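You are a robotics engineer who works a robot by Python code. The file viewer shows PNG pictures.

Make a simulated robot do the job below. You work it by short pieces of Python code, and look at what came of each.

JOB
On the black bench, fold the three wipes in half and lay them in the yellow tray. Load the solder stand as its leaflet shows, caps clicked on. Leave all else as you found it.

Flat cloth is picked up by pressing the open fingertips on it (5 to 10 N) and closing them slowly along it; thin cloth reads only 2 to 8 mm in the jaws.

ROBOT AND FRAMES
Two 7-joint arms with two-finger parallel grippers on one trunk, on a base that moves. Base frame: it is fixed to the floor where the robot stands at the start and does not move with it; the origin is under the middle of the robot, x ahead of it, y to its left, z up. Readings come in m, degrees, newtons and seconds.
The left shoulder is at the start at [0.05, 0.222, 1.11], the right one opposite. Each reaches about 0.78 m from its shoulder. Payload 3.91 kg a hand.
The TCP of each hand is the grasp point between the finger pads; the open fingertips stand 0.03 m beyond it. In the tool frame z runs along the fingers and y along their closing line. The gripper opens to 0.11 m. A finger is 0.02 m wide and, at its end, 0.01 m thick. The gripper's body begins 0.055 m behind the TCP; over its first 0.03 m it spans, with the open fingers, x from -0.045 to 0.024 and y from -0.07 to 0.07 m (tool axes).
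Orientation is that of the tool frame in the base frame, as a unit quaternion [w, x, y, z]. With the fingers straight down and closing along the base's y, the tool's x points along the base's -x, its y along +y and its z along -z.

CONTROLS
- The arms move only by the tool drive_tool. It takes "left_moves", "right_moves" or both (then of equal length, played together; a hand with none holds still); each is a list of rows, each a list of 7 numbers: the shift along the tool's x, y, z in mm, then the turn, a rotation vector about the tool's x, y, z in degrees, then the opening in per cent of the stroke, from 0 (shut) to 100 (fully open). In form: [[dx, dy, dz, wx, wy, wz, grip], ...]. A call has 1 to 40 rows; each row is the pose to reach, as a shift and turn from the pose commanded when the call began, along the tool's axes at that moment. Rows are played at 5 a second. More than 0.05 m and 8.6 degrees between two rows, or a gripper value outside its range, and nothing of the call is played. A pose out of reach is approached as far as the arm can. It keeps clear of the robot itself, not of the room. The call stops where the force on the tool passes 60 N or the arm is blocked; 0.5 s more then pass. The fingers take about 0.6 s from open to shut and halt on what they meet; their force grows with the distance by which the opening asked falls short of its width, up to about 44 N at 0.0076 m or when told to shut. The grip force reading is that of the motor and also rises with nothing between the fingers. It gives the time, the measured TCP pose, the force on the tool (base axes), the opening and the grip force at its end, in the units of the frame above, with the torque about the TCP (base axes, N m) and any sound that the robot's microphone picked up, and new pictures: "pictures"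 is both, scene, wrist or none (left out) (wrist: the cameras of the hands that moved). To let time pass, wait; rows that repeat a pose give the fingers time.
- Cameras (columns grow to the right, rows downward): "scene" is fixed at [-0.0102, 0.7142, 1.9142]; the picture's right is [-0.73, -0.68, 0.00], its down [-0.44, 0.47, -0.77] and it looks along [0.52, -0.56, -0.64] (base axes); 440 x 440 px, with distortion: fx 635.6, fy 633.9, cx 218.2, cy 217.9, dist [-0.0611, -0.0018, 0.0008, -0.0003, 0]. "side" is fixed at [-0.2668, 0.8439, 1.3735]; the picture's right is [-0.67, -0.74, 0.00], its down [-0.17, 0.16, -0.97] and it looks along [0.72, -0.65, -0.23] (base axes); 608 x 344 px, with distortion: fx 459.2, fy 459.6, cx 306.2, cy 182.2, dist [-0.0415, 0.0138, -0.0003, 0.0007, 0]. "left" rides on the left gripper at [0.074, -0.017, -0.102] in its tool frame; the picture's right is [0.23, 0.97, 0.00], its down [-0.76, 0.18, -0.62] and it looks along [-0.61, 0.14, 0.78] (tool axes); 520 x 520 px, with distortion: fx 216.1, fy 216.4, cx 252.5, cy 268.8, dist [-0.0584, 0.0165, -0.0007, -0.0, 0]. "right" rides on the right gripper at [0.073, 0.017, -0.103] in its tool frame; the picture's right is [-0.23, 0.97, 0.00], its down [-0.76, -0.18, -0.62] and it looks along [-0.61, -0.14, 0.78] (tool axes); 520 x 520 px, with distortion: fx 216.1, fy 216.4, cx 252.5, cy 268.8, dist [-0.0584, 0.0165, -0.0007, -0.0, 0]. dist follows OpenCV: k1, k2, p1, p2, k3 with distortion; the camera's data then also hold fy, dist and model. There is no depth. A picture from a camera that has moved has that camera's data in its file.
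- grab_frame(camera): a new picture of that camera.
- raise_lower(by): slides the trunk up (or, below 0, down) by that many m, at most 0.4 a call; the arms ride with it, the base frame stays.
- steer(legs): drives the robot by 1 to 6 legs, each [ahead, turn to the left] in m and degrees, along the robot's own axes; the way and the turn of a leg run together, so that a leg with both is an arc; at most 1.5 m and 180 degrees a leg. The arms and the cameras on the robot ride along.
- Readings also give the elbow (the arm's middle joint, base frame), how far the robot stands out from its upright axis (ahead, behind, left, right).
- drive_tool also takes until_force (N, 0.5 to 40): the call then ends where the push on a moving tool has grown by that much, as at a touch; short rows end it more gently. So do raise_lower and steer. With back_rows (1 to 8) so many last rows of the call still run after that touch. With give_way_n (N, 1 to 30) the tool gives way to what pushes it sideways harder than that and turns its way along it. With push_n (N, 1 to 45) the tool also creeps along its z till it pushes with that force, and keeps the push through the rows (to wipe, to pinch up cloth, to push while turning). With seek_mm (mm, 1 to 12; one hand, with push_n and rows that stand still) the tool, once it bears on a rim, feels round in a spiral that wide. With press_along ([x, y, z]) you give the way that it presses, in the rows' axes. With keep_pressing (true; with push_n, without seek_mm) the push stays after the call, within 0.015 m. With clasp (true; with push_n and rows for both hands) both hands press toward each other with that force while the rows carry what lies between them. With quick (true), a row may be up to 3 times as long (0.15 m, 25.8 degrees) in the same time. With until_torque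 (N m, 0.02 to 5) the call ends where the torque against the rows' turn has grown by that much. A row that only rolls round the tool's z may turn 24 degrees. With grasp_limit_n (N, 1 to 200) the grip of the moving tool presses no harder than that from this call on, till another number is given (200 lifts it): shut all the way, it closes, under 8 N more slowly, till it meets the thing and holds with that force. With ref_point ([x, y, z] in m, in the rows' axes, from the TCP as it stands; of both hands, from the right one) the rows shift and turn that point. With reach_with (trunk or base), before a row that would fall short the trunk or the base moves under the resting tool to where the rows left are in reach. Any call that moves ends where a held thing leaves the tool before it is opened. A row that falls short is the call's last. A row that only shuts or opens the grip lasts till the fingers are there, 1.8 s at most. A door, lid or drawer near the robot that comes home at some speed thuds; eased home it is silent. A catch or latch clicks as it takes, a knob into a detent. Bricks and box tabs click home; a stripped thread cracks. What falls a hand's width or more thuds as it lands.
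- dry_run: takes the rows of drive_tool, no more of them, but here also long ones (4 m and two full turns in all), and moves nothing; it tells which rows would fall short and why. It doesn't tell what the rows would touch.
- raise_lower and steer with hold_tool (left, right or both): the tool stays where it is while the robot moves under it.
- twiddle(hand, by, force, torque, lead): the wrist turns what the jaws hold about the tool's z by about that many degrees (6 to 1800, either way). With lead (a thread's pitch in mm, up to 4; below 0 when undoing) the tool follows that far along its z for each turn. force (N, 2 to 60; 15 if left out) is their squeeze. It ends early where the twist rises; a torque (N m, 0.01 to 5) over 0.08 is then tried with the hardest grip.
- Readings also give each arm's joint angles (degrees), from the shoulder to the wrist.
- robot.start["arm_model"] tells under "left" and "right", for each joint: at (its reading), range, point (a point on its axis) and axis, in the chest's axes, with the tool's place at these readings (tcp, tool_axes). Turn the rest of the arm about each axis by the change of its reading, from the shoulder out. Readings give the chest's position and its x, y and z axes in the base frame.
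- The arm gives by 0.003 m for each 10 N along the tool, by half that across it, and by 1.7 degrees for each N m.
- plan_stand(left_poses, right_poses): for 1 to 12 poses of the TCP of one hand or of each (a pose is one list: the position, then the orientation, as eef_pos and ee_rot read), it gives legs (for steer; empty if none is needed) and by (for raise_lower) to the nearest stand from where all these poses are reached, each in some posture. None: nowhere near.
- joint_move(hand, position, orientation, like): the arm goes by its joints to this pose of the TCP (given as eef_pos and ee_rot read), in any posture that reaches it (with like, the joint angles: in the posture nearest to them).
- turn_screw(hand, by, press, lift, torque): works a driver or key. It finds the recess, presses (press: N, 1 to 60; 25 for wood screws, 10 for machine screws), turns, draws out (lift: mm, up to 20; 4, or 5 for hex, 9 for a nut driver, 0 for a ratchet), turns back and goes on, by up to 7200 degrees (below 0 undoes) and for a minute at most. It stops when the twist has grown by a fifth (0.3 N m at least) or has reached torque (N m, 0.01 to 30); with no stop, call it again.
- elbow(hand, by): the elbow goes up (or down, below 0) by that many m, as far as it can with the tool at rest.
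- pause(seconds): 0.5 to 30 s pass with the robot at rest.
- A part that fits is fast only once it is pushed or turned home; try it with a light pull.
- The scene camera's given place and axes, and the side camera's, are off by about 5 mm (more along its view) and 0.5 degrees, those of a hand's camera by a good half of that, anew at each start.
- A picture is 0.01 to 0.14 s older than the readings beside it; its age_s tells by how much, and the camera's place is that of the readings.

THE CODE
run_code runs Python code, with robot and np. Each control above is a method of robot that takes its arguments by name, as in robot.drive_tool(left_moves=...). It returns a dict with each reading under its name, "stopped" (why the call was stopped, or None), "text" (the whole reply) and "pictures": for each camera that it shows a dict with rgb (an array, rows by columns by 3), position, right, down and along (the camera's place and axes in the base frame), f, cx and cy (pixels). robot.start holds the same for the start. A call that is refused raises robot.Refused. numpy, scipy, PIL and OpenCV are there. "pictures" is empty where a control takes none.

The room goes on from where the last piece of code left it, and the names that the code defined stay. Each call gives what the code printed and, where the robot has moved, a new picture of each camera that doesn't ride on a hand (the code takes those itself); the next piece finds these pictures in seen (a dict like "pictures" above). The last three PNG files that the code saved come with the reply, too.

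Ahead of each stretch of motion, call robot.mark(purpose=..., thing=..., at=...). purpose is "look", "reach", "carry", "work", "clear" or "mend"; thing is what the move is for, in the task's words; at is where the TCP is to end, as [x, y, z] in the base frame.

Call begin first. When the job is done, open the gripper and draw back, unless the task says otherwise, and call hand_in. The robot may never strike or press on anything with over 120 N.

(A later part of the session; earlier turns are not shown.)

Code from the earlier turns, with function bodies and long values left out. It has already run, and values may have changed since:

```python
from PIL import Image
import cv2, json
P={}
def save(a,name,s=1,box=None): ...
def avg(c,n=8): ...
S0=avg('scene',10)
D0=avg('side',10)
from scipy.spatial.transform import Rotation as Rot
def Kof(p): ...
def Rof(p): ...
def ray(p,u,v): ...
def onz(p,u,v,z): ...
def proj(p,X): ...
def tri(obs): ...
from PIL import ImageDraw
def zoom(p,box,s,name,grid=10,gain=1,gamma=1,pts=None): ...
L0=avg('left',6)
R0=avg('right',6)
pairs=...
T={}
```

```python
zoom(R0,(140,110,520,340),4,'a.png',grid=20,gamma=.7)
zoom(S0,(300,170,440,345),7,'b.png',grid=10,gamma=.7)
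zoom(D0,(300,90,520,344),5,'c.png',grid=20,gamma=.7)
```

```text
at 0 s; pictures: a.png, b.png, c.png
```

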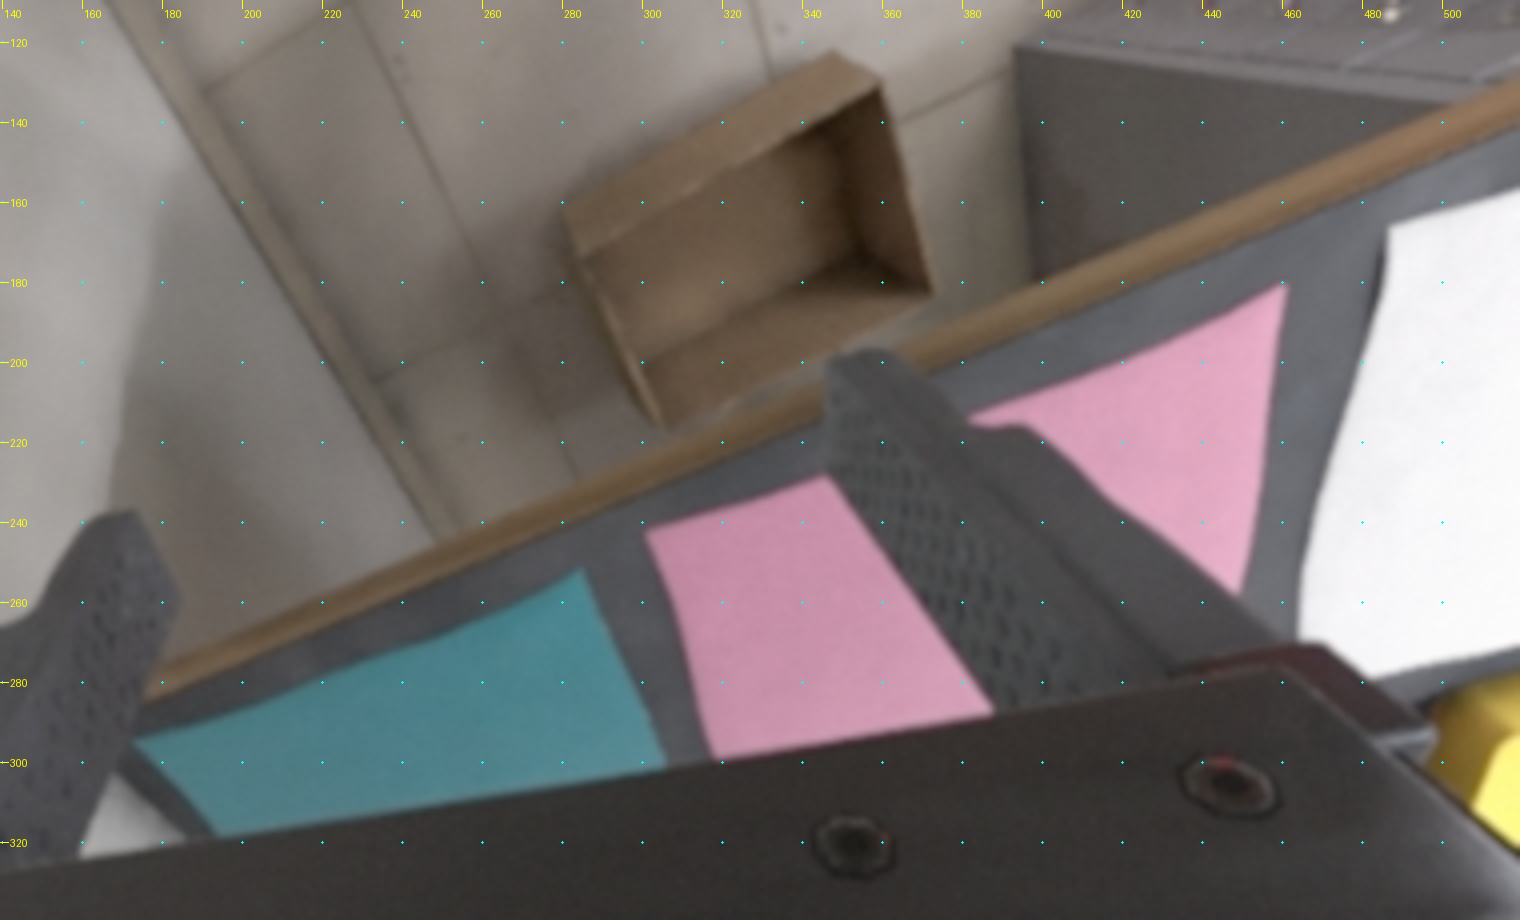

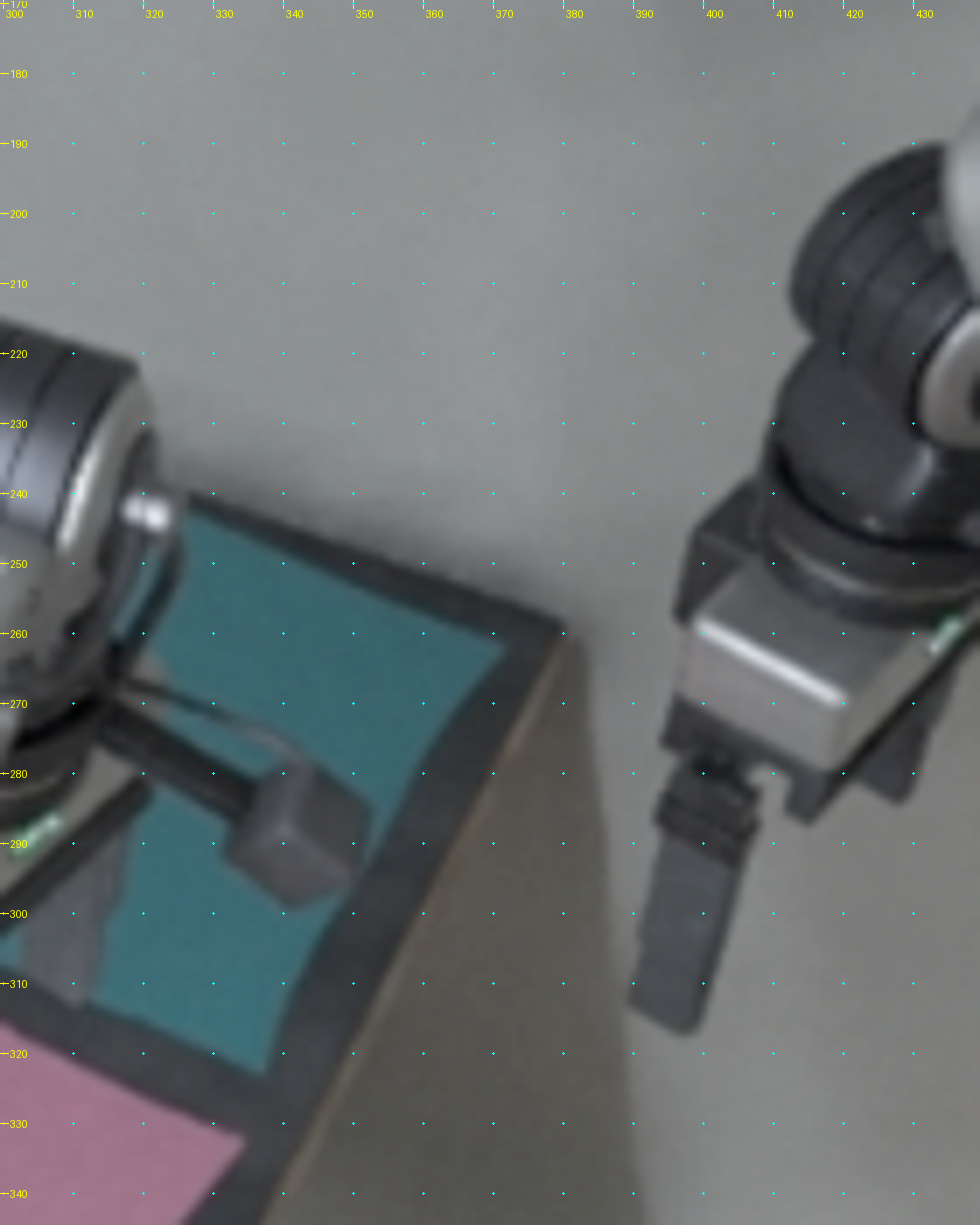

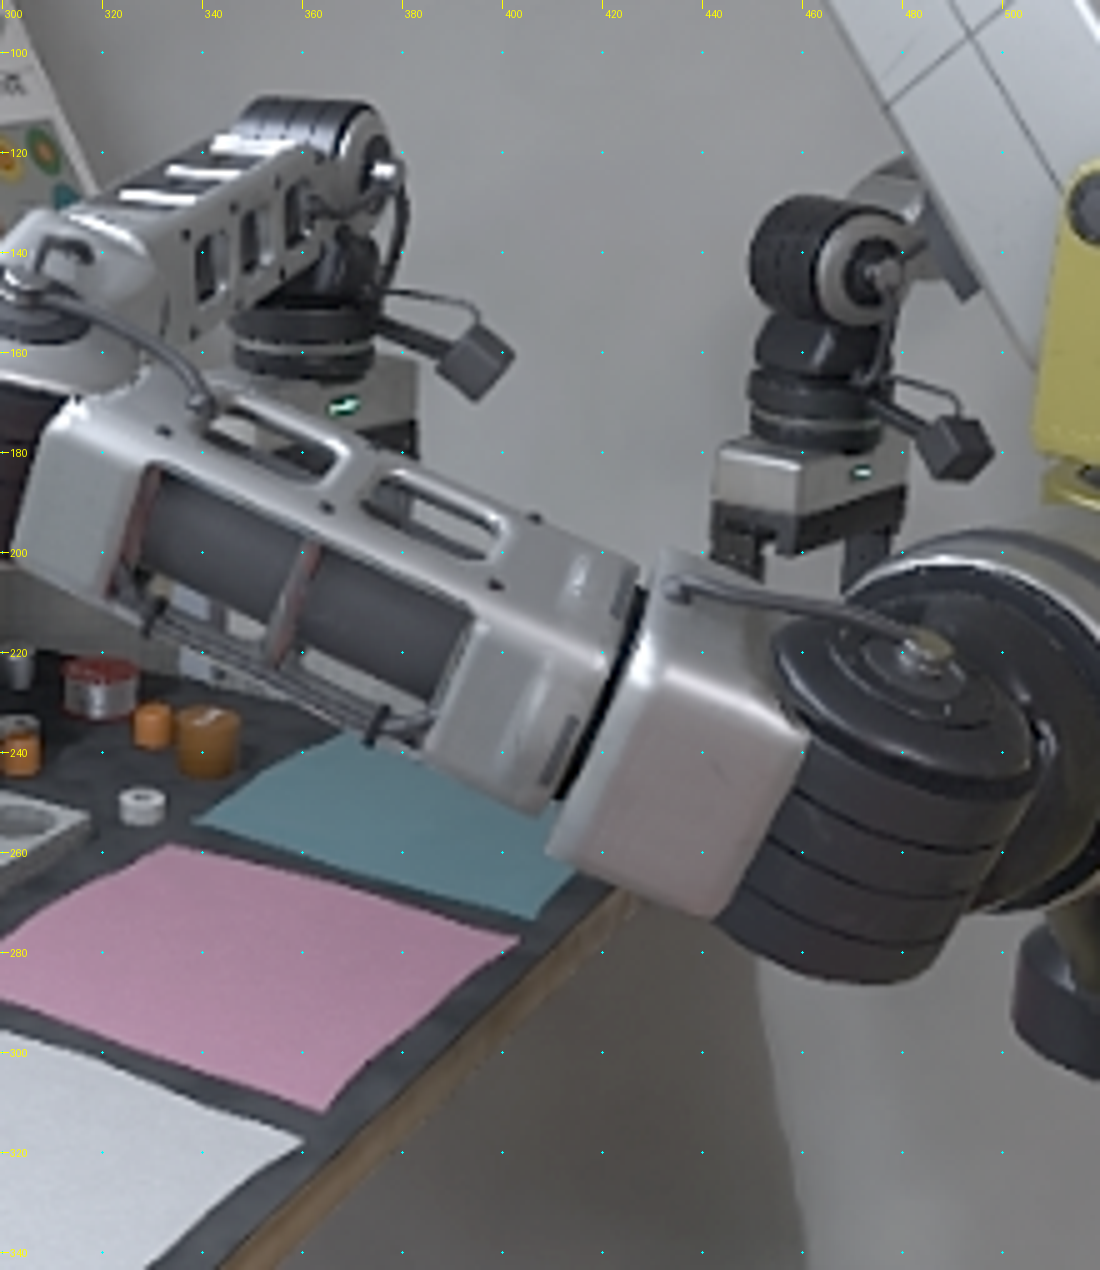

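```python
from scipy.optimize import least_squares
OBS={k:[('scene',S0,*a),('side',D0,*b)] for k,(a,b) in pairs.items()}
def add(k,c,p,u,v): OBS.setdefault(k,[]).append((c,p,u,v))
for k,uv in dict(pinkNR=(106.3,139.8),pinkNL=(262.6,138.7),pinkFL=(257.5,266.7),whiteNR=(283.2,134.8),whiteNL=(438.3,139.3),whiteFR=(272,264.3),whiteFL=(380.5,265.3),tealNL=(89.2,144.3),tealFR=(34.5,266.3),standNL=(261.7,285)).items(): add(k,'left',L0,*uv)
for k,uv in dict(pinkNR=(334.6,332.1),tealNL=(337.3,323.1),tealNR=(372,262.2)).items(): add(k,'scene',S0,*uv)
for k,uv in dict(pinkNL=(364.7,311.8),pinkNR=(403.5,277.3),pinkFR=(333.3,258.2),tealFL=(337.3,253.6),tealNL=(406.6,273.2),whiteNR=(360.5,317.6),whiteFL=(217.7,329.3)).items(): add(k,'side',D0,*uv)
for k,uv in dict(tealNR=(172.6,294.5),tealNL=(285,251.2),pinkNR=(300.6,242.4),pinkNL=(461.5,180),whiteNR=(486.3,166)).items(): add(k,'right',R0,*uv)
CAMS=['scene','side','left','right']
def corr(p,c):
    # c: 6 params in camera's own axes (pos, rotvec)
    R=Rof(p); q=dict(p); q['position']=np.array(p['position'])+R.T@c[:3]
    R2=Rot.from_rotvec(c[3:]).as_matrix()@R; q['right'],q['down'],q['along']=R2; return q
def plane_of(k):
    if k[:4] in('pink','whit','teal'): return 0
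    if k[:4] in('disc','stan') or k in('h1','h2','h3'): return 1
    return None
def BA(OBS,extra=None):
    keys=list(OBS)
    x0=[np.zeros(24),[0.83,0.845]]
    for k in keys:
        o=OBS[k]; x0.append(tri([q[1:] for q in o])[0] if len(o)>1 else onz(*o[0][1:],0.83))
    x0=np.concatenate(x0)
    def res(x):
        C={c:x[6*i:6*i+6] for i,c in enumerate(CAMS)}; r=[];cache={}
        for c in CAMS:
            s=np.array([.004,.004,.007]+[np.radians(.45)]*3) if c in('scene','side') else np.array([.002,.002,.003]+[np.radians(.25)]*3)
            r+=list(C[c]/s)
        for i,k in enumerate(keys):
            X=x[26+3*i:29+3*i]
            for c,p,u,v in OBS[k]:
                if id(p) not in cache: cache[id(p)]=corr(p,C[c])
                r+=list((proj(cache[id(p)],X)[0]-[u,v])/0.5)
            pl=plane_of(k)
            if pl is not None: r.append((X[2]-x[24+pl])/0.0007)
        if extra: r+=list(extra(x,C,keys))
        return np.array(r)
    s=least_squares(res,x0,loss='soft_l1',x_scale=0.01)
    x=s.x; return {c:x[6*i:6*i+6] for i,c in enumerate(CAMS)},x[24:26],{k:x[26+3*i:29+3*i] for i,k in enumerate(keys)},s
CC,zs,X,s=BA(OBS)
print(zs,np.sqrt(np.mean(s.fun**2)))
for c in CAMS: print(c,CC[c][:3]*1000,np.degrees(CC[c][3:]))
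for k in X: print(k,X[k])
Sc=corr(S0,CC['scene']);Dc=corr(D0,CC['side']);Lc=corr(L0,CC['left']);Rc=corr(R0,CC['right'])
zb=zs[0]-0.001
print('shelf corner top',tri([(Sc,114.5,274.3),(Dc,232,166.3)]),'bottom',tri([(Sc,114.8,283),(Dc,232,175.7)]))
print('shelf back',tri([(Sc,8.5,232),(Dc,165,159)]))
print('bench NR',onz(Sc,379.5,258.5,zb),'FR',onz(Sc,199,196,zb),onz(Dc,298,219,zb),'NL',onz(Lc,455.8,123.5,zb),'FL',onz(Dc,124,296,zb))
print('tray',tri([(Sc,54,330.5),(Dc,185.5,261.3)]),tri([(Sc,156,384),(Dc,257,285.5)]),tri([(Sc,1.5,383),(Dc,137.5,282)]))
print('wall base',onz(Rc,250,245,0),onz(Rc,170,115,0))
```

```text
[0.8258 0.8397] 0.27882437486591033
scene [1.5243 0.6366 4.2846] [ 0.0342 -0.6826 -0.1022]
side [-0.1102 -0.5742 -8.0035] [0.2151 0.0609 0.2187]
left [-0.1938  0.7052 -2.3604] [0.0067 0.11   0.0486]
right [ 0.3313 -0.3634  3.2091] [-0.037  -0.0304 -0.0089]
pinkFL [0.5851 0.1403 0.8258]
whiteFR [0.5725 0.1674 0.8258]
redspool [ 0.842  -0.2237  0.8509]
yelspool [0.8273 0.1267 0.8525]
grnspool [ 0.853  -0.0224  0.8537]
flux [ 0.7062 -0.1904  0.8601]
wick [0.8113 0.2311 0.8468]
tip [ 0.9224 -0.2137  0.8481]
spA [ 0.6775 -0.1017  0.8358]
spB [ 0.8325 -0.1359  0.835 ]
spC [0.8209 0.0436 0.834 ]
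capA [0.5987 0.2037 0.8444]
capB [ 0.793  -0.1022  0.8415]
capC [ 0.7693 -0.2038  0.8438]
postR [0.7185 0.1506 0.9011]
postY [0.7374 0.0771 0.9004]
postG [0.7568 0.0025 0.8987]
discR [0.7209 0.148  0.8396]
discY [0.7383 0.0755 0.8397]
discG [0.7568 0.003  0.8397]
h1 [0.6603 0.1329 0.8397]
h2 [0.6778 0.0607 0.8396]
h3 [ 0.6956 -0.0115  0.8396]
standNL [0.6211 0.1579 0.8397]
standNR [ 0.6731 -0.0529  0.8397]
standFL [0.7418 0.1892 0.8398]
pinkNR [ 0.4085 -0.1298  0.8258]
pinkNL [0.3584 0.0919 0.8259]
whiteNR [0.347  0.1187 0.8255]
whiteNL [0.297  0.3403 0.8258]
whiteFL [0.5228 0.3909 0.8257]
tealNL [ 0.4195 -0.1561  0.8258]
tealFR [ 0.6944 -0.3308  0.8258]
tealNR [ 0.4686 -0.378   0.8258]
pinkFR [ 0.6317 -0.0797  0.8258]
tealFL [ 0.6488 -0.1146  0.8258]
shelf corner top (array([0.6203, 0.2751, 1.1591]), [0.2, 0.2]) bottom (array([0.6232, 0.2746, 1.1361]), [0.1, 0.1])
shelf back (array([0.852 , 0.3322, 1.1504]), [0.6, 0.6])
bench NR [ 0.4621 -0.4025  0.8248] FR [ 0.9641 -0.2776  0.8248] [ 0.9894 -0.2499  0.8248] NL [0.2746 0.3509 0.8248] FL [0.8119 0.4873 0.8248]
tray (array([0.838 , 0.2993, 0.8572]), [0.8, 0.8]) (array([0.5759, 0.2449, 0.8629]), [0.5, 0.5]) (array([0.8066, 0.4511, 0.8538]), [0.6, 0.6])
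wall base [ 0.8974 -0.3358  0.    ] [ 0.1786 -0.5174  0.    ]
at 0 s; pictures: none, as the robot has not moved
```

```python
TH=np.radians(13.95); RB=Rot.from_rotvec([0,0,TH]).as_matrix()
def toB(p): return np.array(p)@RB
def toW(p): return np.array(p)@RB.T
for k in X: print(k,toB(X[k]))
print('shelf R',toB(onz(Sc,243,142,1.159)))
print('cab corner',toB(onz(Rc,393,120.5,0)),toB(onz(Rc,519,134,0)))
print('box',[toB(onz(Rc,u,v,0)) for u,v in[(280,161),(348,122),(353,174)]])
print('wheelsR',[toB(onz(Rc,u,v,0.07)) for u,v in[(268,84),(380,52)]])
print('wheelsL',[toB(onz(Lc,u,v,0.07)) for u,v in[(290,46),(195,16)]])
print('left floor',[toB(onz(Lc,u,v,0)) for u,v in[(411,59),(354,6),(428,62),(460,60),(440,122)]])
print('wall',toB(onz(Lc,135,124,0)),toB(onz(Lc,100,10,0)),toB(onz(Rc,250,245,0)),toB(onz(Rc,170,115,0)))
r=robot.dry_run(right_moves=[[-100,0,0,0,0,0,100]]); print(r)
zoom(L0,(300,0,520,360),4,'a.png',grid=20,gamma=.7)
zoom(R0,(180,0,520,160),4,'b.png',grid=20,gamma=.7)
zoom(D0,(400,0,608,344),4,'c.png',grid=20,gamma=.7)
```

```text
pinkFL [ 0.6016 -0.0049  0.8258]
whiteFR [0.596  0.0244 0.8258]
redspool [ 0.7632 -0.4201  0.8509]
yelspool [ 0.8334 -0.0765  0.8525]
grnspool [ 0.8225 -0.2274  0.8537]
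flux [ 0.6394 -0.3551  0.8601]
wick [0.8431 0.0288 0.8468]
tip [ 0.8437 -0.4298  0.8481]
spA [ 0.633  -0.2621  0.8358]
spB [ 0.7752 -0.3326  0.835 ]
spC [ 0.8072 -0.1556  0.834 ]
capA [0.6302 0.0533 0.8444]
capB [ 0.745  -0.2903  0.8415]
capC [ 0.6974 -0.3833  0.8438]
postR [ 0.7336 -0.027   0.9011]
postY [ 0.7342 -0.1029  0.9004]
postG [ 0.7351 -0.18    0.8987]
discR [ 0.7353 -0.0302  0.8396]
discY [ 0.7347 -0.1047  0.8397]
discG [ 0.7352 -0.1796  0.8397]
h1 [ 0.6729 -0.0302  0.8397]
h2 [ 0.6724 -0.1045  0.8396]
h3 [ 0.6724 -0.1789  0.8396]
standNL [0.6409 0.0035 0.8397]
standNR [ 0.6404 -0.2136  0.8397]
standFL [0.7656 0.0048 0.8398]
pinkNR [ 0.3652 -0.2245  0.8258]
pinkNL [0.37   0.0028 0.8259]
whiteNR [0.3654 0.0315 0.8255]
whiteNL [0.3703 0.2586 0.8258]
whiteFL [0.6016 0.2533 0.8257]
tealNL [ 0.3695 -0.2526  0.8258]
tealFR [ 0.5942 -0.4885  0.8258]
tealNR [ 0.3637 -0.4798  0.8258]
pinkFR [ 0.5939 -0.2296  0.8258]
tealFL [ 0.602  -0.2676  0.8258]
shelf R [ 0.6632 -0.3438  1.159 ]
cab corner [0.5038 0.3136 0.    ] [0.8183 0.8286 0.    ]
box [array([ 0.4367, -0.1973,  0.    ]), array([0.4222, 0.1324, 0.    ]), array([0.6538, 0.1058, 0.    ])]
wheelsR [array([ 0.1492, -0.1326,  0.07  ]), array([0.2462, 0.2598, 0.07  ])]
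wheelsL [array([0.1627, 0.1286, 0.07  ]), array([ 0.0832, -0.2091,  0.07  ])]
left floor [array([0.1928, 0.6309, 0.    ]), array([0.0532, 0.3606, 0.    ]), array([0.2023, 0.7042, 0.    ]), array([0.1994, 0.8303, 0.    ]), array([0.405 , 0.8617, 0.    ])]
wall [ 0.3983 -0.5609  0.    ] [ 0.0496 -0.5668  0.    ] [ 0.79   -0.5422  0.    ] [ 0.0486 -0.5452  0.    ]
{'stopped': None, 'text': 'every row is in reach', 'every row is in reach': '', 'pictures': {}}
at 0 s; pictures: scene, side, a.png, b.png, c.png
```

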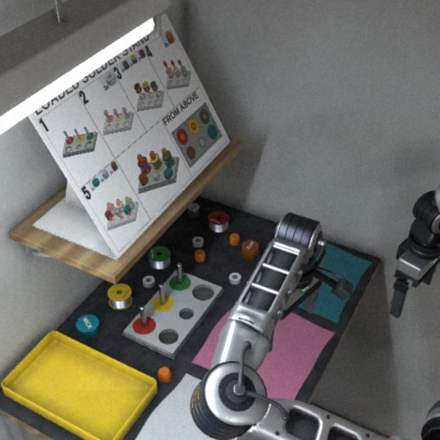

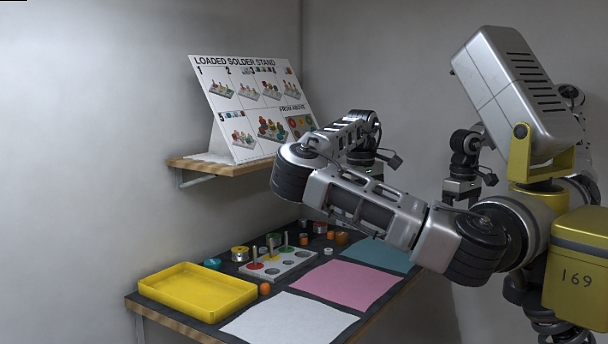

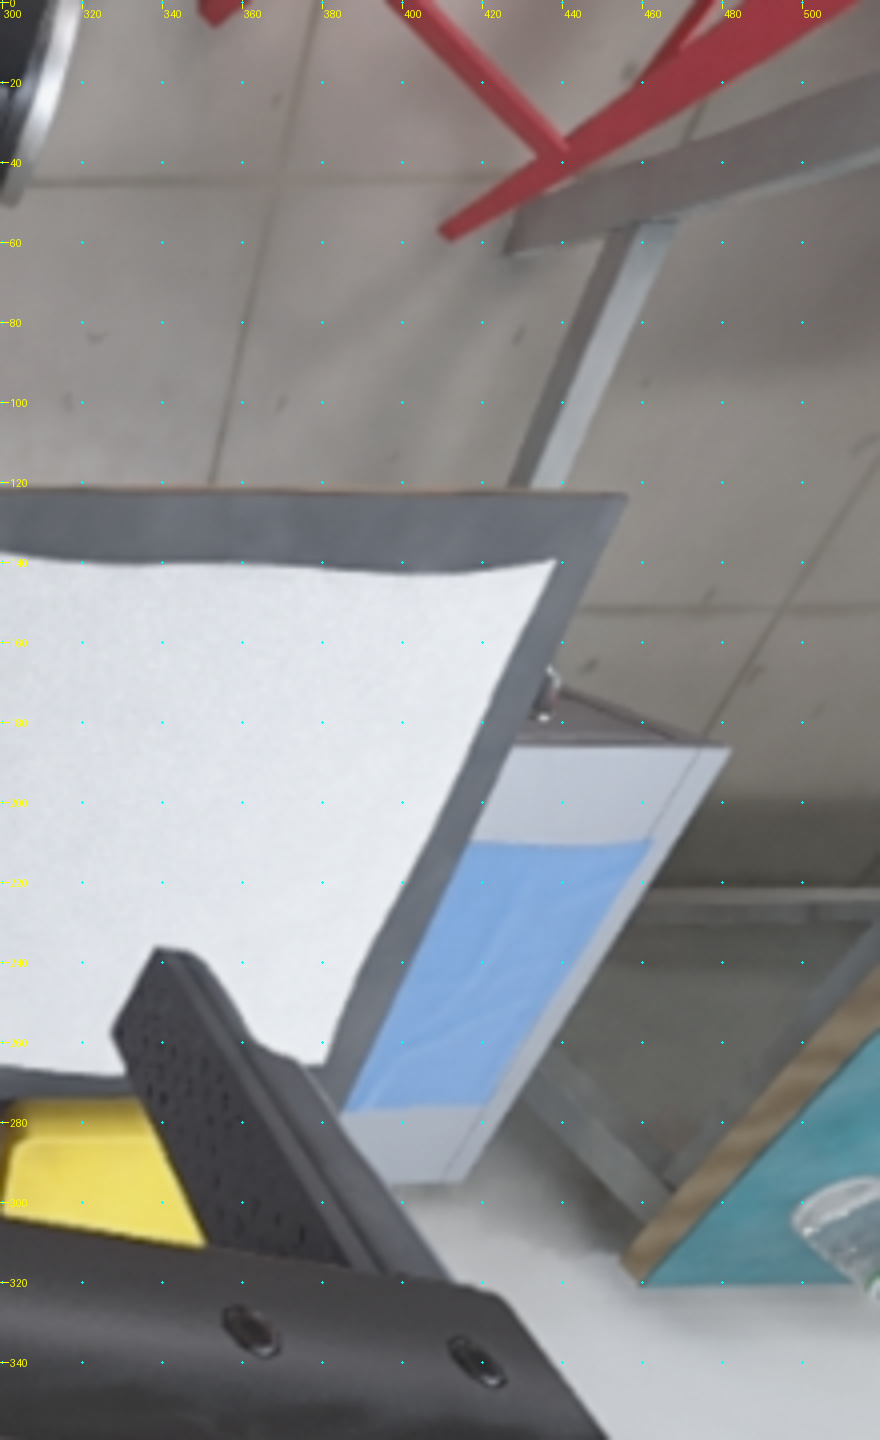

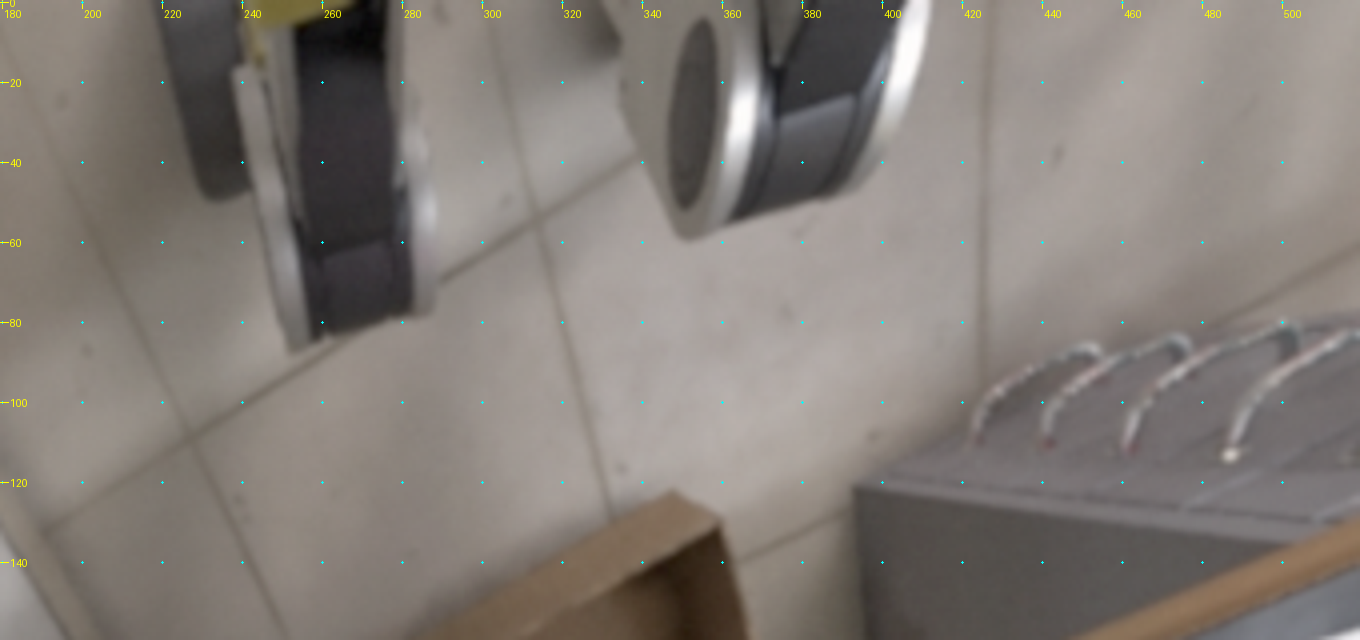

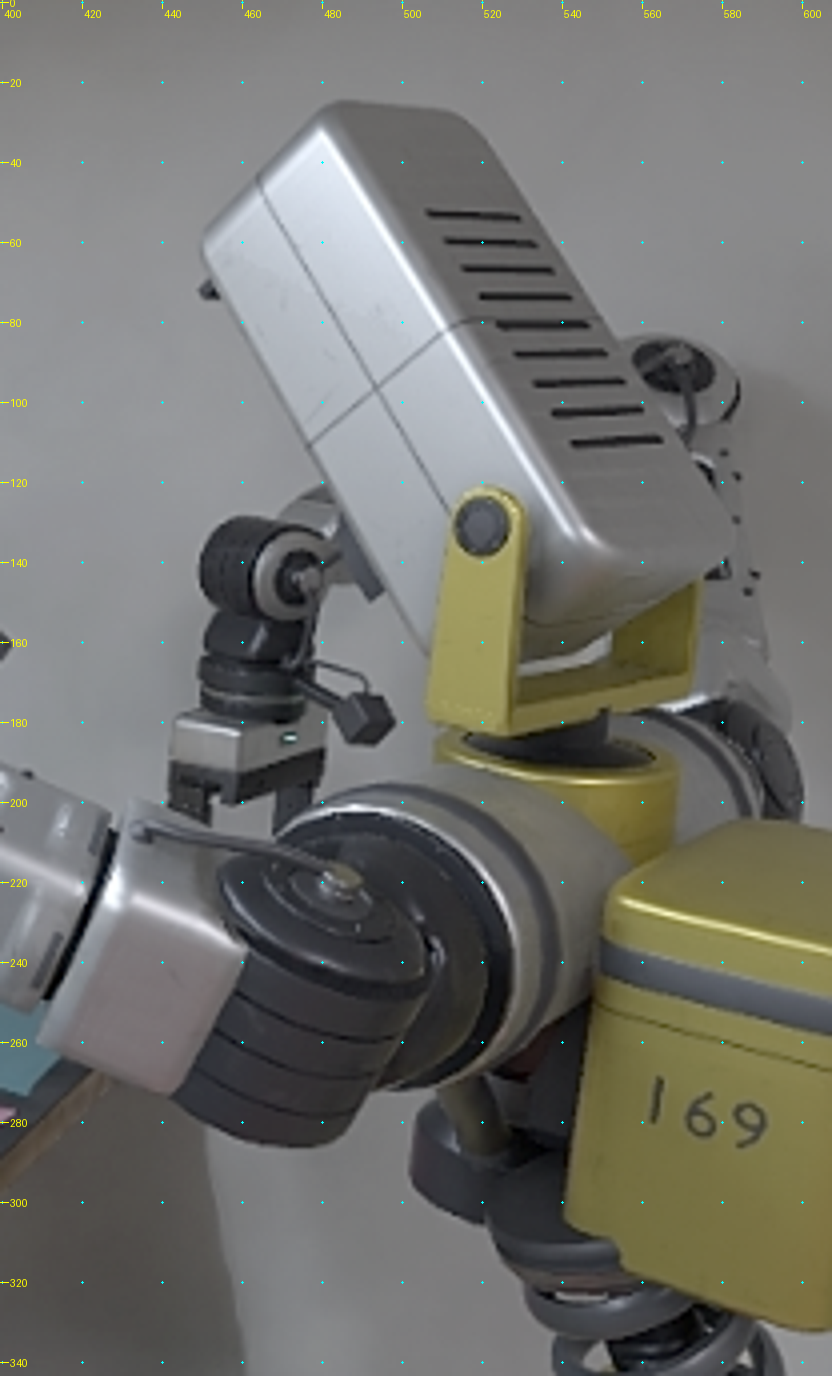

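```python
print('knee L',[toB(tri([(Rc,352,59),(Lc,274,42)])[0]),tri([(Rc,352,59),(Lc,274,42)])[1]],'knee R',toB(tri([(Rc,283,78),(Lc,209,18)])[0]),tri([(Rc,283,78),(Lc,209,18)])[1])
AM=robot.start['arm_model']
def rodr(a,t):
    Kx=np.array([[0,-a[2],a[1]],[a[2],0,-a[0]],[-a[1],a[0],0]]); return np.eye(3)+np.sin(t)*Kx+(1-np.cos(t))*Kx@Kx
MD={}
for h in AM:
    m=AM[h]; ax=np.array(m['axis'],float); ax/=np.linalg.norm(ax,axis=1)[:,None]
    MD[h]=dict(at=np.radians(m['at']),rg=np.radians(m['range']),pt=np.array(m['point']),ax=ax,tcp=np.array(m['tcp']),R=Rot.from_matrix(np.array(m['tool_axes']).T).as_matrix())
def fk(h,q):
    m=MD[h]; R=np.eye(3); t=np.zeros(3); pts=[];axs=[]
    for i in range(7):
        pts.append(R@m['pt'][i]+t); axs.append(R@m['ax'][i])
        Ri=rodr(m['ax'][i],q[i]-m['at'][i]); t=t+R@(m['pt'][i]-Ri@m['pt'][i]); R=R@Ri
    return R@m['tcp']+t,R@m['R'],np.array(pts),np.array(axs)
def ik(h,q,p,R,it=60,q0=None,k0=0):
    q=q.copy(); rg=MD[h]['rg']
    for n in range(it):
        P_,R_,pts,axs=fk(h,q); e=np.r_[p-P_,0.2*Rot.from_matrix(R@R_.T).as_rotvec()]
        if np.linalg.norm(e)<1e-4 and (k0==0 or n>10): break
        J=np.r_[np.cross(axs,P_-pts).T,0.2*axs.T]
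        w=np.ones(7)
        for _ in range(3):
            Jw=J*w; Jp=Jw.T@np.linalg.inv(Jw@Jw.T+1e-5*np.eye(6)); dq=w*(Jp@e)
            if k0: dq+=w*((np.eye(7)-Jp@Jw)@(k0*(q0-q)))
            bad=((q+dq>rg[:,1]-.03)&(dq>0))|((q+dq<rg[:,0]+.03)&(dq<0))
            if not (bad&(w>0)).any(): break
            w[bad]=0
        mx=np.abs(dq).max()
        if mx>.2: dq*=.2/mx
        q=np.clip(q+dq,rg[:,0],rg[:,1])
    P_,R_,pts,axs=fk(h,q)
    return q,np.linalg.norm(np.r_[p-P_,0.2*Rot.from_matrix(R@R_.T).as_rotvec()])
def Rz(d): return Rot.from_euler('z',d,degrees=True).as_matrix()
def ori(psi,pitch=0,roll=0):
    # bench frame. psi: heading of tool x (camera side). pitch>0: fingers point toward camera side (camera on top). roll>0: wrist leans to the left of psi
    return Rz(psi)@Rot.from_euler('x',-roll,degrees=True).as_matrix()@Rot.from_euler('y',-pitch,degrees=True).as_matrix()@np.diag([1.,-1,-1])
print(ori(0,30)[:,2],ori(0,0,30)[:,2],ori(180))
# collision spheres
def hand_spheres(p,R,op=0.11):
    S=[]
    for y in(-.05,-.025,0,.025,.05):
        for x in(-.025,.004):
            for z in(-.075,-.1): S.append([x,y,z,.02])
    for z in(-.13,-.155): S.append([0,0,z,.04])
    S.append([0,0,-.19,.042]); S.append([.082,0,-.11,.03]); S.append([.05,0,-.125,.015])
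    for s in(-1,1):
        for z in(.02,0,-.02,-.04): S.append([0,s*(op/2+.003),z,.01])
    S=np.array(S); return np.c_[S[:,:3]@R.T+p,S[:,3]]
def arm_spheres(h,q,st,op=0.11):
    p,R,pts,axs=fk(h,q); Rs=Rz(st[2]); o=np.array([st[0],st[1],st[3]])
    pts=pts@Rs.T+o; p=Rs@p+o; R=Rs@R
    sh,el,wr=pts[1],pts[3],pts[5]
    S=[np.r_[sh+(el-sh)*t,.055] for t in np.linspace(.2,.85,5)]+[np.r_[el,.072]]+[np.r_[el+(wr-el)*t,.05-.01*t] for t in np.linspace(.2,.9,8)]
    return np.r_[np.array(S),hand_spheres(p,R,op)],el,wr
def dbox(S,lo,hi):
    d=np.maximum(np.maximum(np.array(lo)-S[:,:3],S[:,:3]-np.array(hi)),0); return (np.linalg.norm(d,axis=1)-S[:,3]).min()
def clear(S):
    return dict(wall=(S[:,1]-S[:,3]).min()+.55,back=.905-(S[:,0]+S[:,3]).max(),shelf=min(dbox(S,[.663,-.345,1.135],[.92,.118,1.16]),dbox(S,[.69,-.33,1.16],[.92,.1,1.5])))
def dss(A,B): return (np.linalg.norm(A[:,None,:3]-B[None,:,:3],axis=2)-A[:,None,3]-B[None,:,3]).min()
def toC(st,p,R):
    Rs=Rz(st[2]); return Rs.T@(np.array(p)-[st[0],st[1],st[3]]),Rs.T@R
def swivel(h,q):
    _,_,pts,_=fk(h,q); sh,el,wr=pts[1],pts[3],pts[5]; n=(wr-sh)/np.linalg.norm(wr-sh)
    up=np.array([0,0,1.])-n*n[2]; up/=np.linalg.norm(up); out=np.cross(up,n)*(1 if h=='left' else -1)
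    e=el-sh; return np.degrees(np.arctan2(e@up,e@out))
for h in MD: print(h,swivel(h,MD[h]['at']))
def ik_sw(h,st,p,R,sw,seed=None):
    pc,Rc_=toC(st,p,R); m=MD[h]
    def f(q):
        P_,R_,_,_=fk(h,q); return np.r_[pc-P_,.2*Rot.from_matrix(Rc_@R_.T).as_rotvec(),.0002*(swivel(h,q)-sw)]
    best=None
    seeds=[seed] if seed is not None else [np.r_[MD['left']['at'][:6] if h=='left' else MD['right']['at'][:6],j] for j in(-1.5,0,1.5)]
    for s0 in seeds:
        s=least_squares(f,np.clip(s0,m['rg'][:,0]+.04,m['rg'][:,1]-.04),bounds=(m['rg'][:,0]+.03,m['rg'][:,1]-.03),max_nfev=60)
        if best is None or s.cost<best.cost: best=s
        if s.cost<1e-9: break
    return best.x,np.linalg.norm(best.fun[:6])
def report(st,L,R_,swl=20,swr=20,op=.05,name=''):
    out=name; SS={}
    for h,T_,sw in(('left',L,swl),('right',R_,swr)):
        if T_ is None: continue
        q,e=ik_sw(h,st,T_[0],T_[1],sw); S,el,wr=arm_spheres(h,q,st,op); SS[h]=S; c=clear(S)
        out+=f"\n  {h} err {e*1000:.0f} q {np.degrees(q).round().astype(int)} sw {swivel(h,q):.0f} el {el.round(2)} "+' '.join(f'{k} {v*1000:.0f}' for k,v in c.items())
    if len(SS)==2: out+=f"\n  arm-arm {dss(SS['left'],SS['right'])*1000:.0f}"
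    print(out)
st0=[-.0025,-.0015,-13.85,1.11]
report(st0,([.483,-.30,.855],ori(90,-15)),([.483,-.445,.855],ori(90,0)),name='teal b-crease start')
for st in([.08,-.02,-35,1.11],[.12,0,-30,1.11],[.1,-.025,-40,1.11]):
    report(st,([.555,-.372,.855],ori(0,5)),([.41,-.372,.855],ori(0,20)),name=f'teal a-crease {st}')
for st in([.19,.04,0,1.11],[.19,.06,10,1.11]):
    report(st,([.555,-.114,.855],ori(0,5)),([.41,-.114,.855],ori(0,20)),name=f'pink {st}')
    report(st,([.555,.142,.855],ori(0,5)),([.41,.142,.855],ori(0,20)),name='white')
    report(st,([.82,.13,.97],ori(0,10,25)),([.675,.13,.97],ori(0,25)),name='tray1',op=.005)
    report(st,([.82,.2,.87],ori(0,10,30)),([.675,.2,.87],ori(0,25)),name='tray2',op=.005)
```

```text
knee L [array([0.2047, 0.0446, 0.4084]), [0.1, 0.1]] knee R [ 0.1612 -0.1172  0.4018] [2.1, 2.1]
[ 0.5    0.    -0.866] [ 0.    -0.5   -0.866] [[-1.  0.  0.]
 [ 0.  1.  0.]
 [ 0.  0. -1.]]
left 5.909790334055787
right 33.70108048158337
teal b-crease start
  left err 16 q [ 83 -21 -97  29 -82  66 152] sw 3 el [0.33 0.02 1.08] wall 239 back 360 shelf 173
  right err 41 q [-64 145  30  74 -53  51 -87] sw 48 el [ 0.18 -0.44  1.2 ] wall 36 back 390 shelf 221
  arm-arm 32
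teal a-crease [0.08, -0.02, -35, 1.11]
  left err 0 q [  85  -19 -112   13  -75   79   67] sw 20 el [ 0.41 -0.12  1.08] wall 108 back 248 shelf 114
  right err 34 q [-64 145  44 112 -96  34  42] sw 35 el [ 0.09 -0.49  1.21] wall -16 back 457 shelf 250
  arm-arm 51
teal a-crease [0.12, 0, -30, 1.11]
  left err 18 q [ 84 -21 -98  25 -92  78  77] sw 5 el [ 0.44 -0.08  1.08] wall 124 back 254 shelf 118
  right err 0 q [ -64  137   42  117 -103   40   46] sw 32 el [ 0.14 -0.49  1.19] wall -13 back 426 shelf 232
  arm-arm 20
teal a-crease [0.1, -0.025, -40, 1.11]
  left err 0 q [  91    0 -111   47  -79   75   86] sw 20 el [ 0.5  -0.09  1.11] wall 108 back 248 shelf 97
  right err 50 q [-64 145  46 115 -97  33  40] sw 34 el [ 0.07 -0.5   1.21] wall -20 back 472 shelf 261
  arm-arm 69
pink [0.19, 0.04, 0, 1.11]
  left err 0 q [  96  -16 -109   76  -84   72   92] sw 20 el [0.52 0.16 1.13] wall 366 back 248 shelf 78
  right err 72 q [ -64  145   44  142 -108   57  106] sw 32 el [ 0.47 -0.34  1.21] wall 138 back 343 shelf 123
  arm-arm -48
white
  left err 0 q [ 102   32 -117  120  -96   67   88] sw 20 el [0.5  0.4  1.16] wall 622 back 248 shelf 114
  right err 189 q [ -64  145   61  142 -103   41  106] sw 25 el [ 0.47 -0.34  1.21] wall 141 back 346 shelf 124
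  arm-arm 55
tray1
  left err 0 q [ 101   17 -111   48  -52   64   26] sw 20 el [0.53 0.33 1.16] wall 644 back -7 shelf 35
  right err 154 q [ -64  145   69  118 -102   47   86] sw 21 el [ 0.47 -0.34  1.21] wall 142 back 213 shelf -21
  arm-arm 146
tray2
  left err 0 q [  90   25 -112   47  -46   57   10] sw 20 el [0.52 0.37 1.1 ] wall 721 back -7 shelf 158
  right err 236 q [ -64  145   59  121 -111   33   93] sw 26 el [ 0.47 -0.34  1.21] wall 140 back 224 shelf 32
  arm-arm 195
pink [0.19, 0.06, 10, 1.11]
  left err 28 q [  77  -21  -91   72 -108   84   84] sw -10 el [0.48 0.21 1.05] wall 394 back 253 shelf 118
  right err 99 q [ -64  145   36  142 -108   59  115] sw 37 el [ 0.54 -0.27  1.2 ] wall 211 back 298 shelf 63
  arm-arm -34
white
  left err 0 q [ 100   16 -113  109  -93   67   82] sw 20 el [0.47 0.4  1.15] wall 622 back 248 shelf 114
  right err 150 q [ -64  145   59  142 -103   48  116] sw 25 el [ 0.53 -0.26  1.21] wall 215 back 298 shelf 66
  arm-arm 30
tray1
  left err 4 q [  94  -14 -111    8  -45   76   11] sw 20 el [0.5  0.25 1.12] wall 644 back -2 shelf 35
  right err 86 q [ -64  145   68  115 -100   59   91] sw 21 el [ 0.53 -0.26  1.21] wall 216 back 184 shelf -11
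  arm-arm 78
tray2
  left err 3 q [  84   -6 -114    8  -37   70   -2] sw 20 el [0.5  0.29 1.07] wall 721 back -3 shelf 149
  right err 166 q [ -64  145   56  118 -109   40   98] sw 28 el [ 0.54 -0.26  1.21] wall 215 back 189 shelf 50
  arm-arm 135
at 0 s; pictures: none, as the robot has not moved
```

```python
st=[.19,.06,5,1.11]
sols=[]
for j3 in(-100,100):
  for j5 in(-80,80):
    for j6 in(-70,70):
      for j7 in(-90,90):
        q,e=ik_sw('right',st,[.5,-.15,.855],ori(0,10),20,seed=np.radians([100,30,j3,100,j5,j6,j7]))
        if e<1e-3 and not any(np.abs(q-s).max()<.05 for s in sols): sols.append(q); print(np.degrees(q).round())
print('foot',toB(onz(Rc,232,49,0.03)))
```

```text
foot [-0.0023 -0.2045  0.03  ]
at 0 s; pictures: none, as the robot has not moved
```

```python
for h in('left','right'):
    for q in([0,0,0,0,0,0,0],[90,0,0,0,0,0,0],[90,30,0,60,0,0,0],[90,30,-90,60,0,60,0],[90,30,90,60,0,60,0]):
        p,R,pts,axs=fk(h,np.radians(q)); print(h,q,pts[3],pts[5],p,R[:,0])
rng=np.random.default_rng(0); sols=[]
for i in range(40):
    s0=rng.uniform(MD['right']['rg'][:,0],MD['right']['rg'][:,1])
    q,e=ik_sw('right',st,[.5,-.15,.855],ori(0,10),20,seed=s0)
    if e<1e-3 and not any(np.abs(q-s).max()<.05 for s in sols): sols.append(q); print(np.degrees(q).round(),swivel('right',q))
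```

```text
left [0, 0, 0, 0, 0, 0, 0] [ 0.0701  0.2222 -0.2976] [ 0.0501  0.2222 -0.5856] [ 0.0501  0.2222 -0.7756] [-1.  0. -0.]
left [90, 0, 0, 0, 0, 0, 0] [0.3476 0.2222 0.0201] [0.6356 0.2222 0.0001] [0.8256 0.2222 0.0001] [ 0.  0. -1.]
left [90, 30, 0, 60, 0, 0, 0] [0.3078 0.371  0.0201] [0.4474 0.4517 0.2595] [0.5297 0.4991 0.424 ] [ 0.75   0.433 -0.5  ]
left [90, 30, -90, 60, 0, 60, 0] [ 0.3177  0.3537 -0.    ] [ 0.5771  0.227  -0.    ] [ 0.5771  0.037  -0.0001] [ 1.      0.     -0.0002]
left [90, 30, 90, 60, 0, 60, 0] [0.2977 0.3884 0.0001] [0.3176 0.6764 0.0001] [0.1531 0.7713 0.0002] [0.4999 0.8661 0.0001]
right [0, 0, 0, 0, 0, 0, 0] [ 0.0699 -0.2221 -0.2976] [ 0.0498 -0.2222 -0.5856] [ 0.0499 -0.2221 -0.7756] [-1.      0.0001  0.    ]
right [90, 0, 0, 0, 0, 0, 0] [ 0.3476 -0.2221  0.0199] [ 0.6356 -0.2222 -0.0002] [ 0.8256 -0.2221 -0.0001] [-0.      0.0001 -1.    ]
right [90, 30, 0, 60, 0, 0, 0] [ 0.3078 -0.3709  0.0199] [ 0.4475 -0.4517  0.2593] [ 0.5298 -0.4991  0.4239] [ 0.7501 -0.4329 -0.5   ]
right [90, 30, -90, 60, 0, 60, 0] [ 0.3177 -0.3537 -0.    ] [ 0.5772 -0.227  -0.    ] [ 0.5771 -0.037  -0.0001] [ 1.      0.0002 -0.0002]
right [90, 30, 90, 60, 0, 60, 0] [ 0.2978 -0.3882  0.    ] [ 0.3179 -0.6762 -0.    ] [ 0.1533 -0.7712  0.0001] [ 0.5   -0.866  0.   ]
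at 0 s; pictures: none, as the robot has not moved
```

```python
print(st, toC(st,[.5,-.15,.855],ori(0,10)))
for s0 in([100,30,-100,100,-80,70,90],[100,60,-100,130,-80,70,0]):
    q,e=ik_sw('right',st,[.5,-.15,.855],ori(0,10),20,seed=np.radians(s0)); print(np.degrees(q).round(),e,swivel('right',q))
    q,e=ik('right',np.radians(s0),*toC(st,[.5,-.15,.855],ori(0,10)),it=200); print(np.degrees(q).round(),e,swivel('right',q))
print(MD['right']['rg'])
```

```text
[0.19, 0.06, 5, 1.11] (array([ 0.2905, -0.2362, -0.255 ]), array([[ 0.9811, -0.0872,  0.173 ],
       [-0.0858, -0.9962, -0.0151],
       [ 0.1736,  0.    , -0.9848]]))
[ 116.   64. -138.  142. -112.   65.   85.] 0.00652663518452525 20.061984657683524
[ 109.   42. -135.  100.  -66.   68.   47.] 0.13864413721194005 32.52333671668575
[ 116.   64. -138.  142. -112.   65.   85.] 0.006526635165262701 20.062035452868905
[ 119.   55. -142.  130.  -95.   59.   74.] 0.04886386146357036 27.548537934429824
[[-1.1519  2.9671]
 [-0.4014  2.5656]
 [-2.5656  2.5656]
 [ 0.0349  2.5133]
 [-2.8623  2.8623]
 [-2.0071  2.0071]
 [-3.002   3.002 ]]
at 0 s; pictures: none, as the robot has not moved
```

```python
def ik_sw(h,st,p,R,sw,seed=None):
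    pc,Rc_=toC(st,p,R); m=MD[h]
    def f(q):
        P_,R_,_,_=fk(h,q); return np.r_[pc-P_,.2*Rot.from_matrix(Rc_@R_.T).as_rotvec(),.00002*(swivel(h,q)-sw)]
    best=None
    seeds=[seed] if seed is not None else [np.radians([100,30,-110,90,-80,70,j]) for j in(45,-90,140)]
    for s0 in seeds:
        s=least_squares(f,np.clip(s0,m['rg'][:,0]+.04,m['rg'][:,1]-.04),bounds=(m['rg'][:,0]+.03,m['rg'][:,1]-.03),max_nfev=100)
        if best is None or s.cost<best.cost: best=s
        if s.cost<1e-9: break
    return best.x,np.linalg.norm(best.fun[:6])
for st in([.17,.06,5,1.2],[.20,.06,0,1.2]):
    print('=====',st)
    report(st,([.56,.142,.855],ori(0,10)),([.41,.142,.855],ori(0,0)),name='white a')
    report(st,([.56,-.114,.855],ori(0,10)),([.41,-.114,.855],ori(0,0)),name='pink a')
    report(st,([.483,-.04,.855],ori(90,-15)),([.483,-.19,.855],ori(90,0)),name='pink b')
    report(st,([.82,.13,.97],ori(0,15,25)),([.67,.13,.97],ori(0,20)),name='tray1',op=.005)
    report(st,([.82,.2,.87],ori(0,15,30)),([.67,.2,.87],ori(0,20)),name='tray2',op=.005)
    s2=list(st); s2[2]=-35
    report(s2,([.56,-.372,.855],ori(0,10)),([.41,-.372,.855],ori(0,0)),name='teal a')
    s2[2]=-20
    report(s2,([.483,-.295,.855],ori(90,-15)),([.483,-.445,.855],ori(90,0)),name='teal b')
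```

```text
===== [0.17, 0.06, 5, 1.2]
white a
  left err 0 q [  89   18 -121  105 -111   60   90] sw 20 el [0.48 0.39 1.19] wall 622 back 253 shelf 124
  right err 0 q [  90   -7 -121  108 -100   61  122] sw 20 el [ 0.53 -0.08  1.19] wall 354 back 306 shelf 67
  arm-arm -21
pink a
  left err 13 q [  61  -21  -90   61 -128   82   79] sw -23 el [0.45 0.18 1.07] wall 378 back 257 shelf 126
  right err 0 q [  89   52 -135  141 -128   64  104] sw 20 el [ 0.45 -0.36  1.18] wall 115 back 379 shelf 139
  arm-arm -22
pink b
  left err 0 q [  90   -7 -121   94  -96   44 -170] sw 22 el [0.5  0.26 1.19] wall 485 back 336 shelf 130
  right err 0 q [  92   69 -129  128 -115   61  -19] sw 20 el [ 0.38 -0.42  1.19] wall 60 back 352 shelf 159
  arm-arm 20
tray1
  left err 0 q [  88   -1 -111   26  -52   57   16] sw 20 el [0.5  0.29 1.18] wall 643 back 4 shelf 36
  right err 0 q [  98    5 -110   82 -100   69   86] sw 20 el [ 0.53 -0.14  1.23] wall 341 back 166 shelf 6
  arm-arm 17
tray2
  left err 7 q [  70   -1  -47    8 -103   61   -6] sw 20 el [0.49 0.29 1.11] wall 719 back 12 shelf 142
  right err 0 q [  84  -13 -116   57 -103   62   84] sw 20 el [ 0.51 -0.05  1.16] wall 360 back 166 shelf 57
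  arm-arm 7
teal a
  left err 43 q [  71  -21  -90   27 -115   69   87] sw -11 el [ 0.48 -0.04  1.11] wall 150 back 260 shelf 117
  right err 0 q [  89   42 -118   95  -94   61   19] sw 20 el [ 0.17 -0.44  1.18] wall 41 back 383 shelf 213
  arm-arm -31
teal b
  left err 12 q [  72  -21 -103   53 -104   59 -170] sw -2 el [0.49 0.05 1.11] wall 239 back 342 shelf 102
  right err 0 q [  85   57 -114   82  -89   62  -84] sw 20 el [ 0.23 -0.45  1.18] wall 27 back 352 shelf 183
  arm-arm 29
===== [0.2, 0.06, 0, 1.2]
white a
  left err 0 q [  90   24 -123  115 -117   62  100] sw 20 el [0.53 0.39 1.19] wall 622 back 253 shelf 123
  right err 0 q [  90  -14 -121  108 -101   61  125] sw 20 el [ 0.53 -0.07  1.19] wall 350 back 298 shelf 60
  arm-arm -21
pink a
  left err 0 q [  79  -21 -111   68 -104   71   95] sw 9 el [0.51 0.16 1.14] wall 366 back 253 shelf 82
  right err 0 q [  89   44 -136  142 -130   64  108] sw 20 el [ 0.47 -0.36  1.18] wall 118 back 361 shelf 121
  arm-arm -21
pink b
  left err 0 q [  89   -3 -121  104 -106   46 -157] sw 20 el [0.55 0.25 1.18] wall 485 back 287 shelf 101
  right err 0 q [  91   64 -130  131 -117   61  -17] sw 20 el [ 0.39 -0.42  1.19] wall 55 back 352 shelf 159
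  arm-arm 20
tray1
  left err 0 q [  94   19 -112   59  -63   48   34] sw 20 el [0.54 0.36 1.21] wall 643 back 4 shelf 36
  right err 0 q [  98   -1 -109   84 -101   70   89] sw 20 el [ 0.55 -0.14  1.23] wall 337 back 166 shelf 6
  arm-arm 17
tray2
  left err 0 q [  81   24 -112   50  -50   41   11] sw 20 el [0.52 0.39 1.15] wall 720 back 4 shelf 158
  right err 0 q [  84  -18 -117   59 -103   63   86] sw 20 el [ 0.52 -0.05  1.16] wall 355 back 166 shelf 54
  arm-arm 17
teal a
  left err 40 q [  70  -21  -90   32 -117   71   92] sw -12 el [ 0.5  -0.04  1.11] wall 148 back 256 shelf 89
  right err 0 q [  89   48 -119  102  -97   61   21] sw 20 el [ 0.17 -0.44  1.19] wall 35 back 383 shelf 213
  arm-arm -26
teal b
  left err 8 q [  65  -21  -92   55 -116   66 -170] sw -18 el [0.51 0.05 1.08] wall 239 back 324 shelf 91
  right err 0 q [  86   62 -115   89  -91   62  -83] sw 20 el [ 0.23 -0.46  1.18] wall 20 back 352 shelf 183
  arm-arm 28
at 0 s; pictures: none, as the robot has not moved
```

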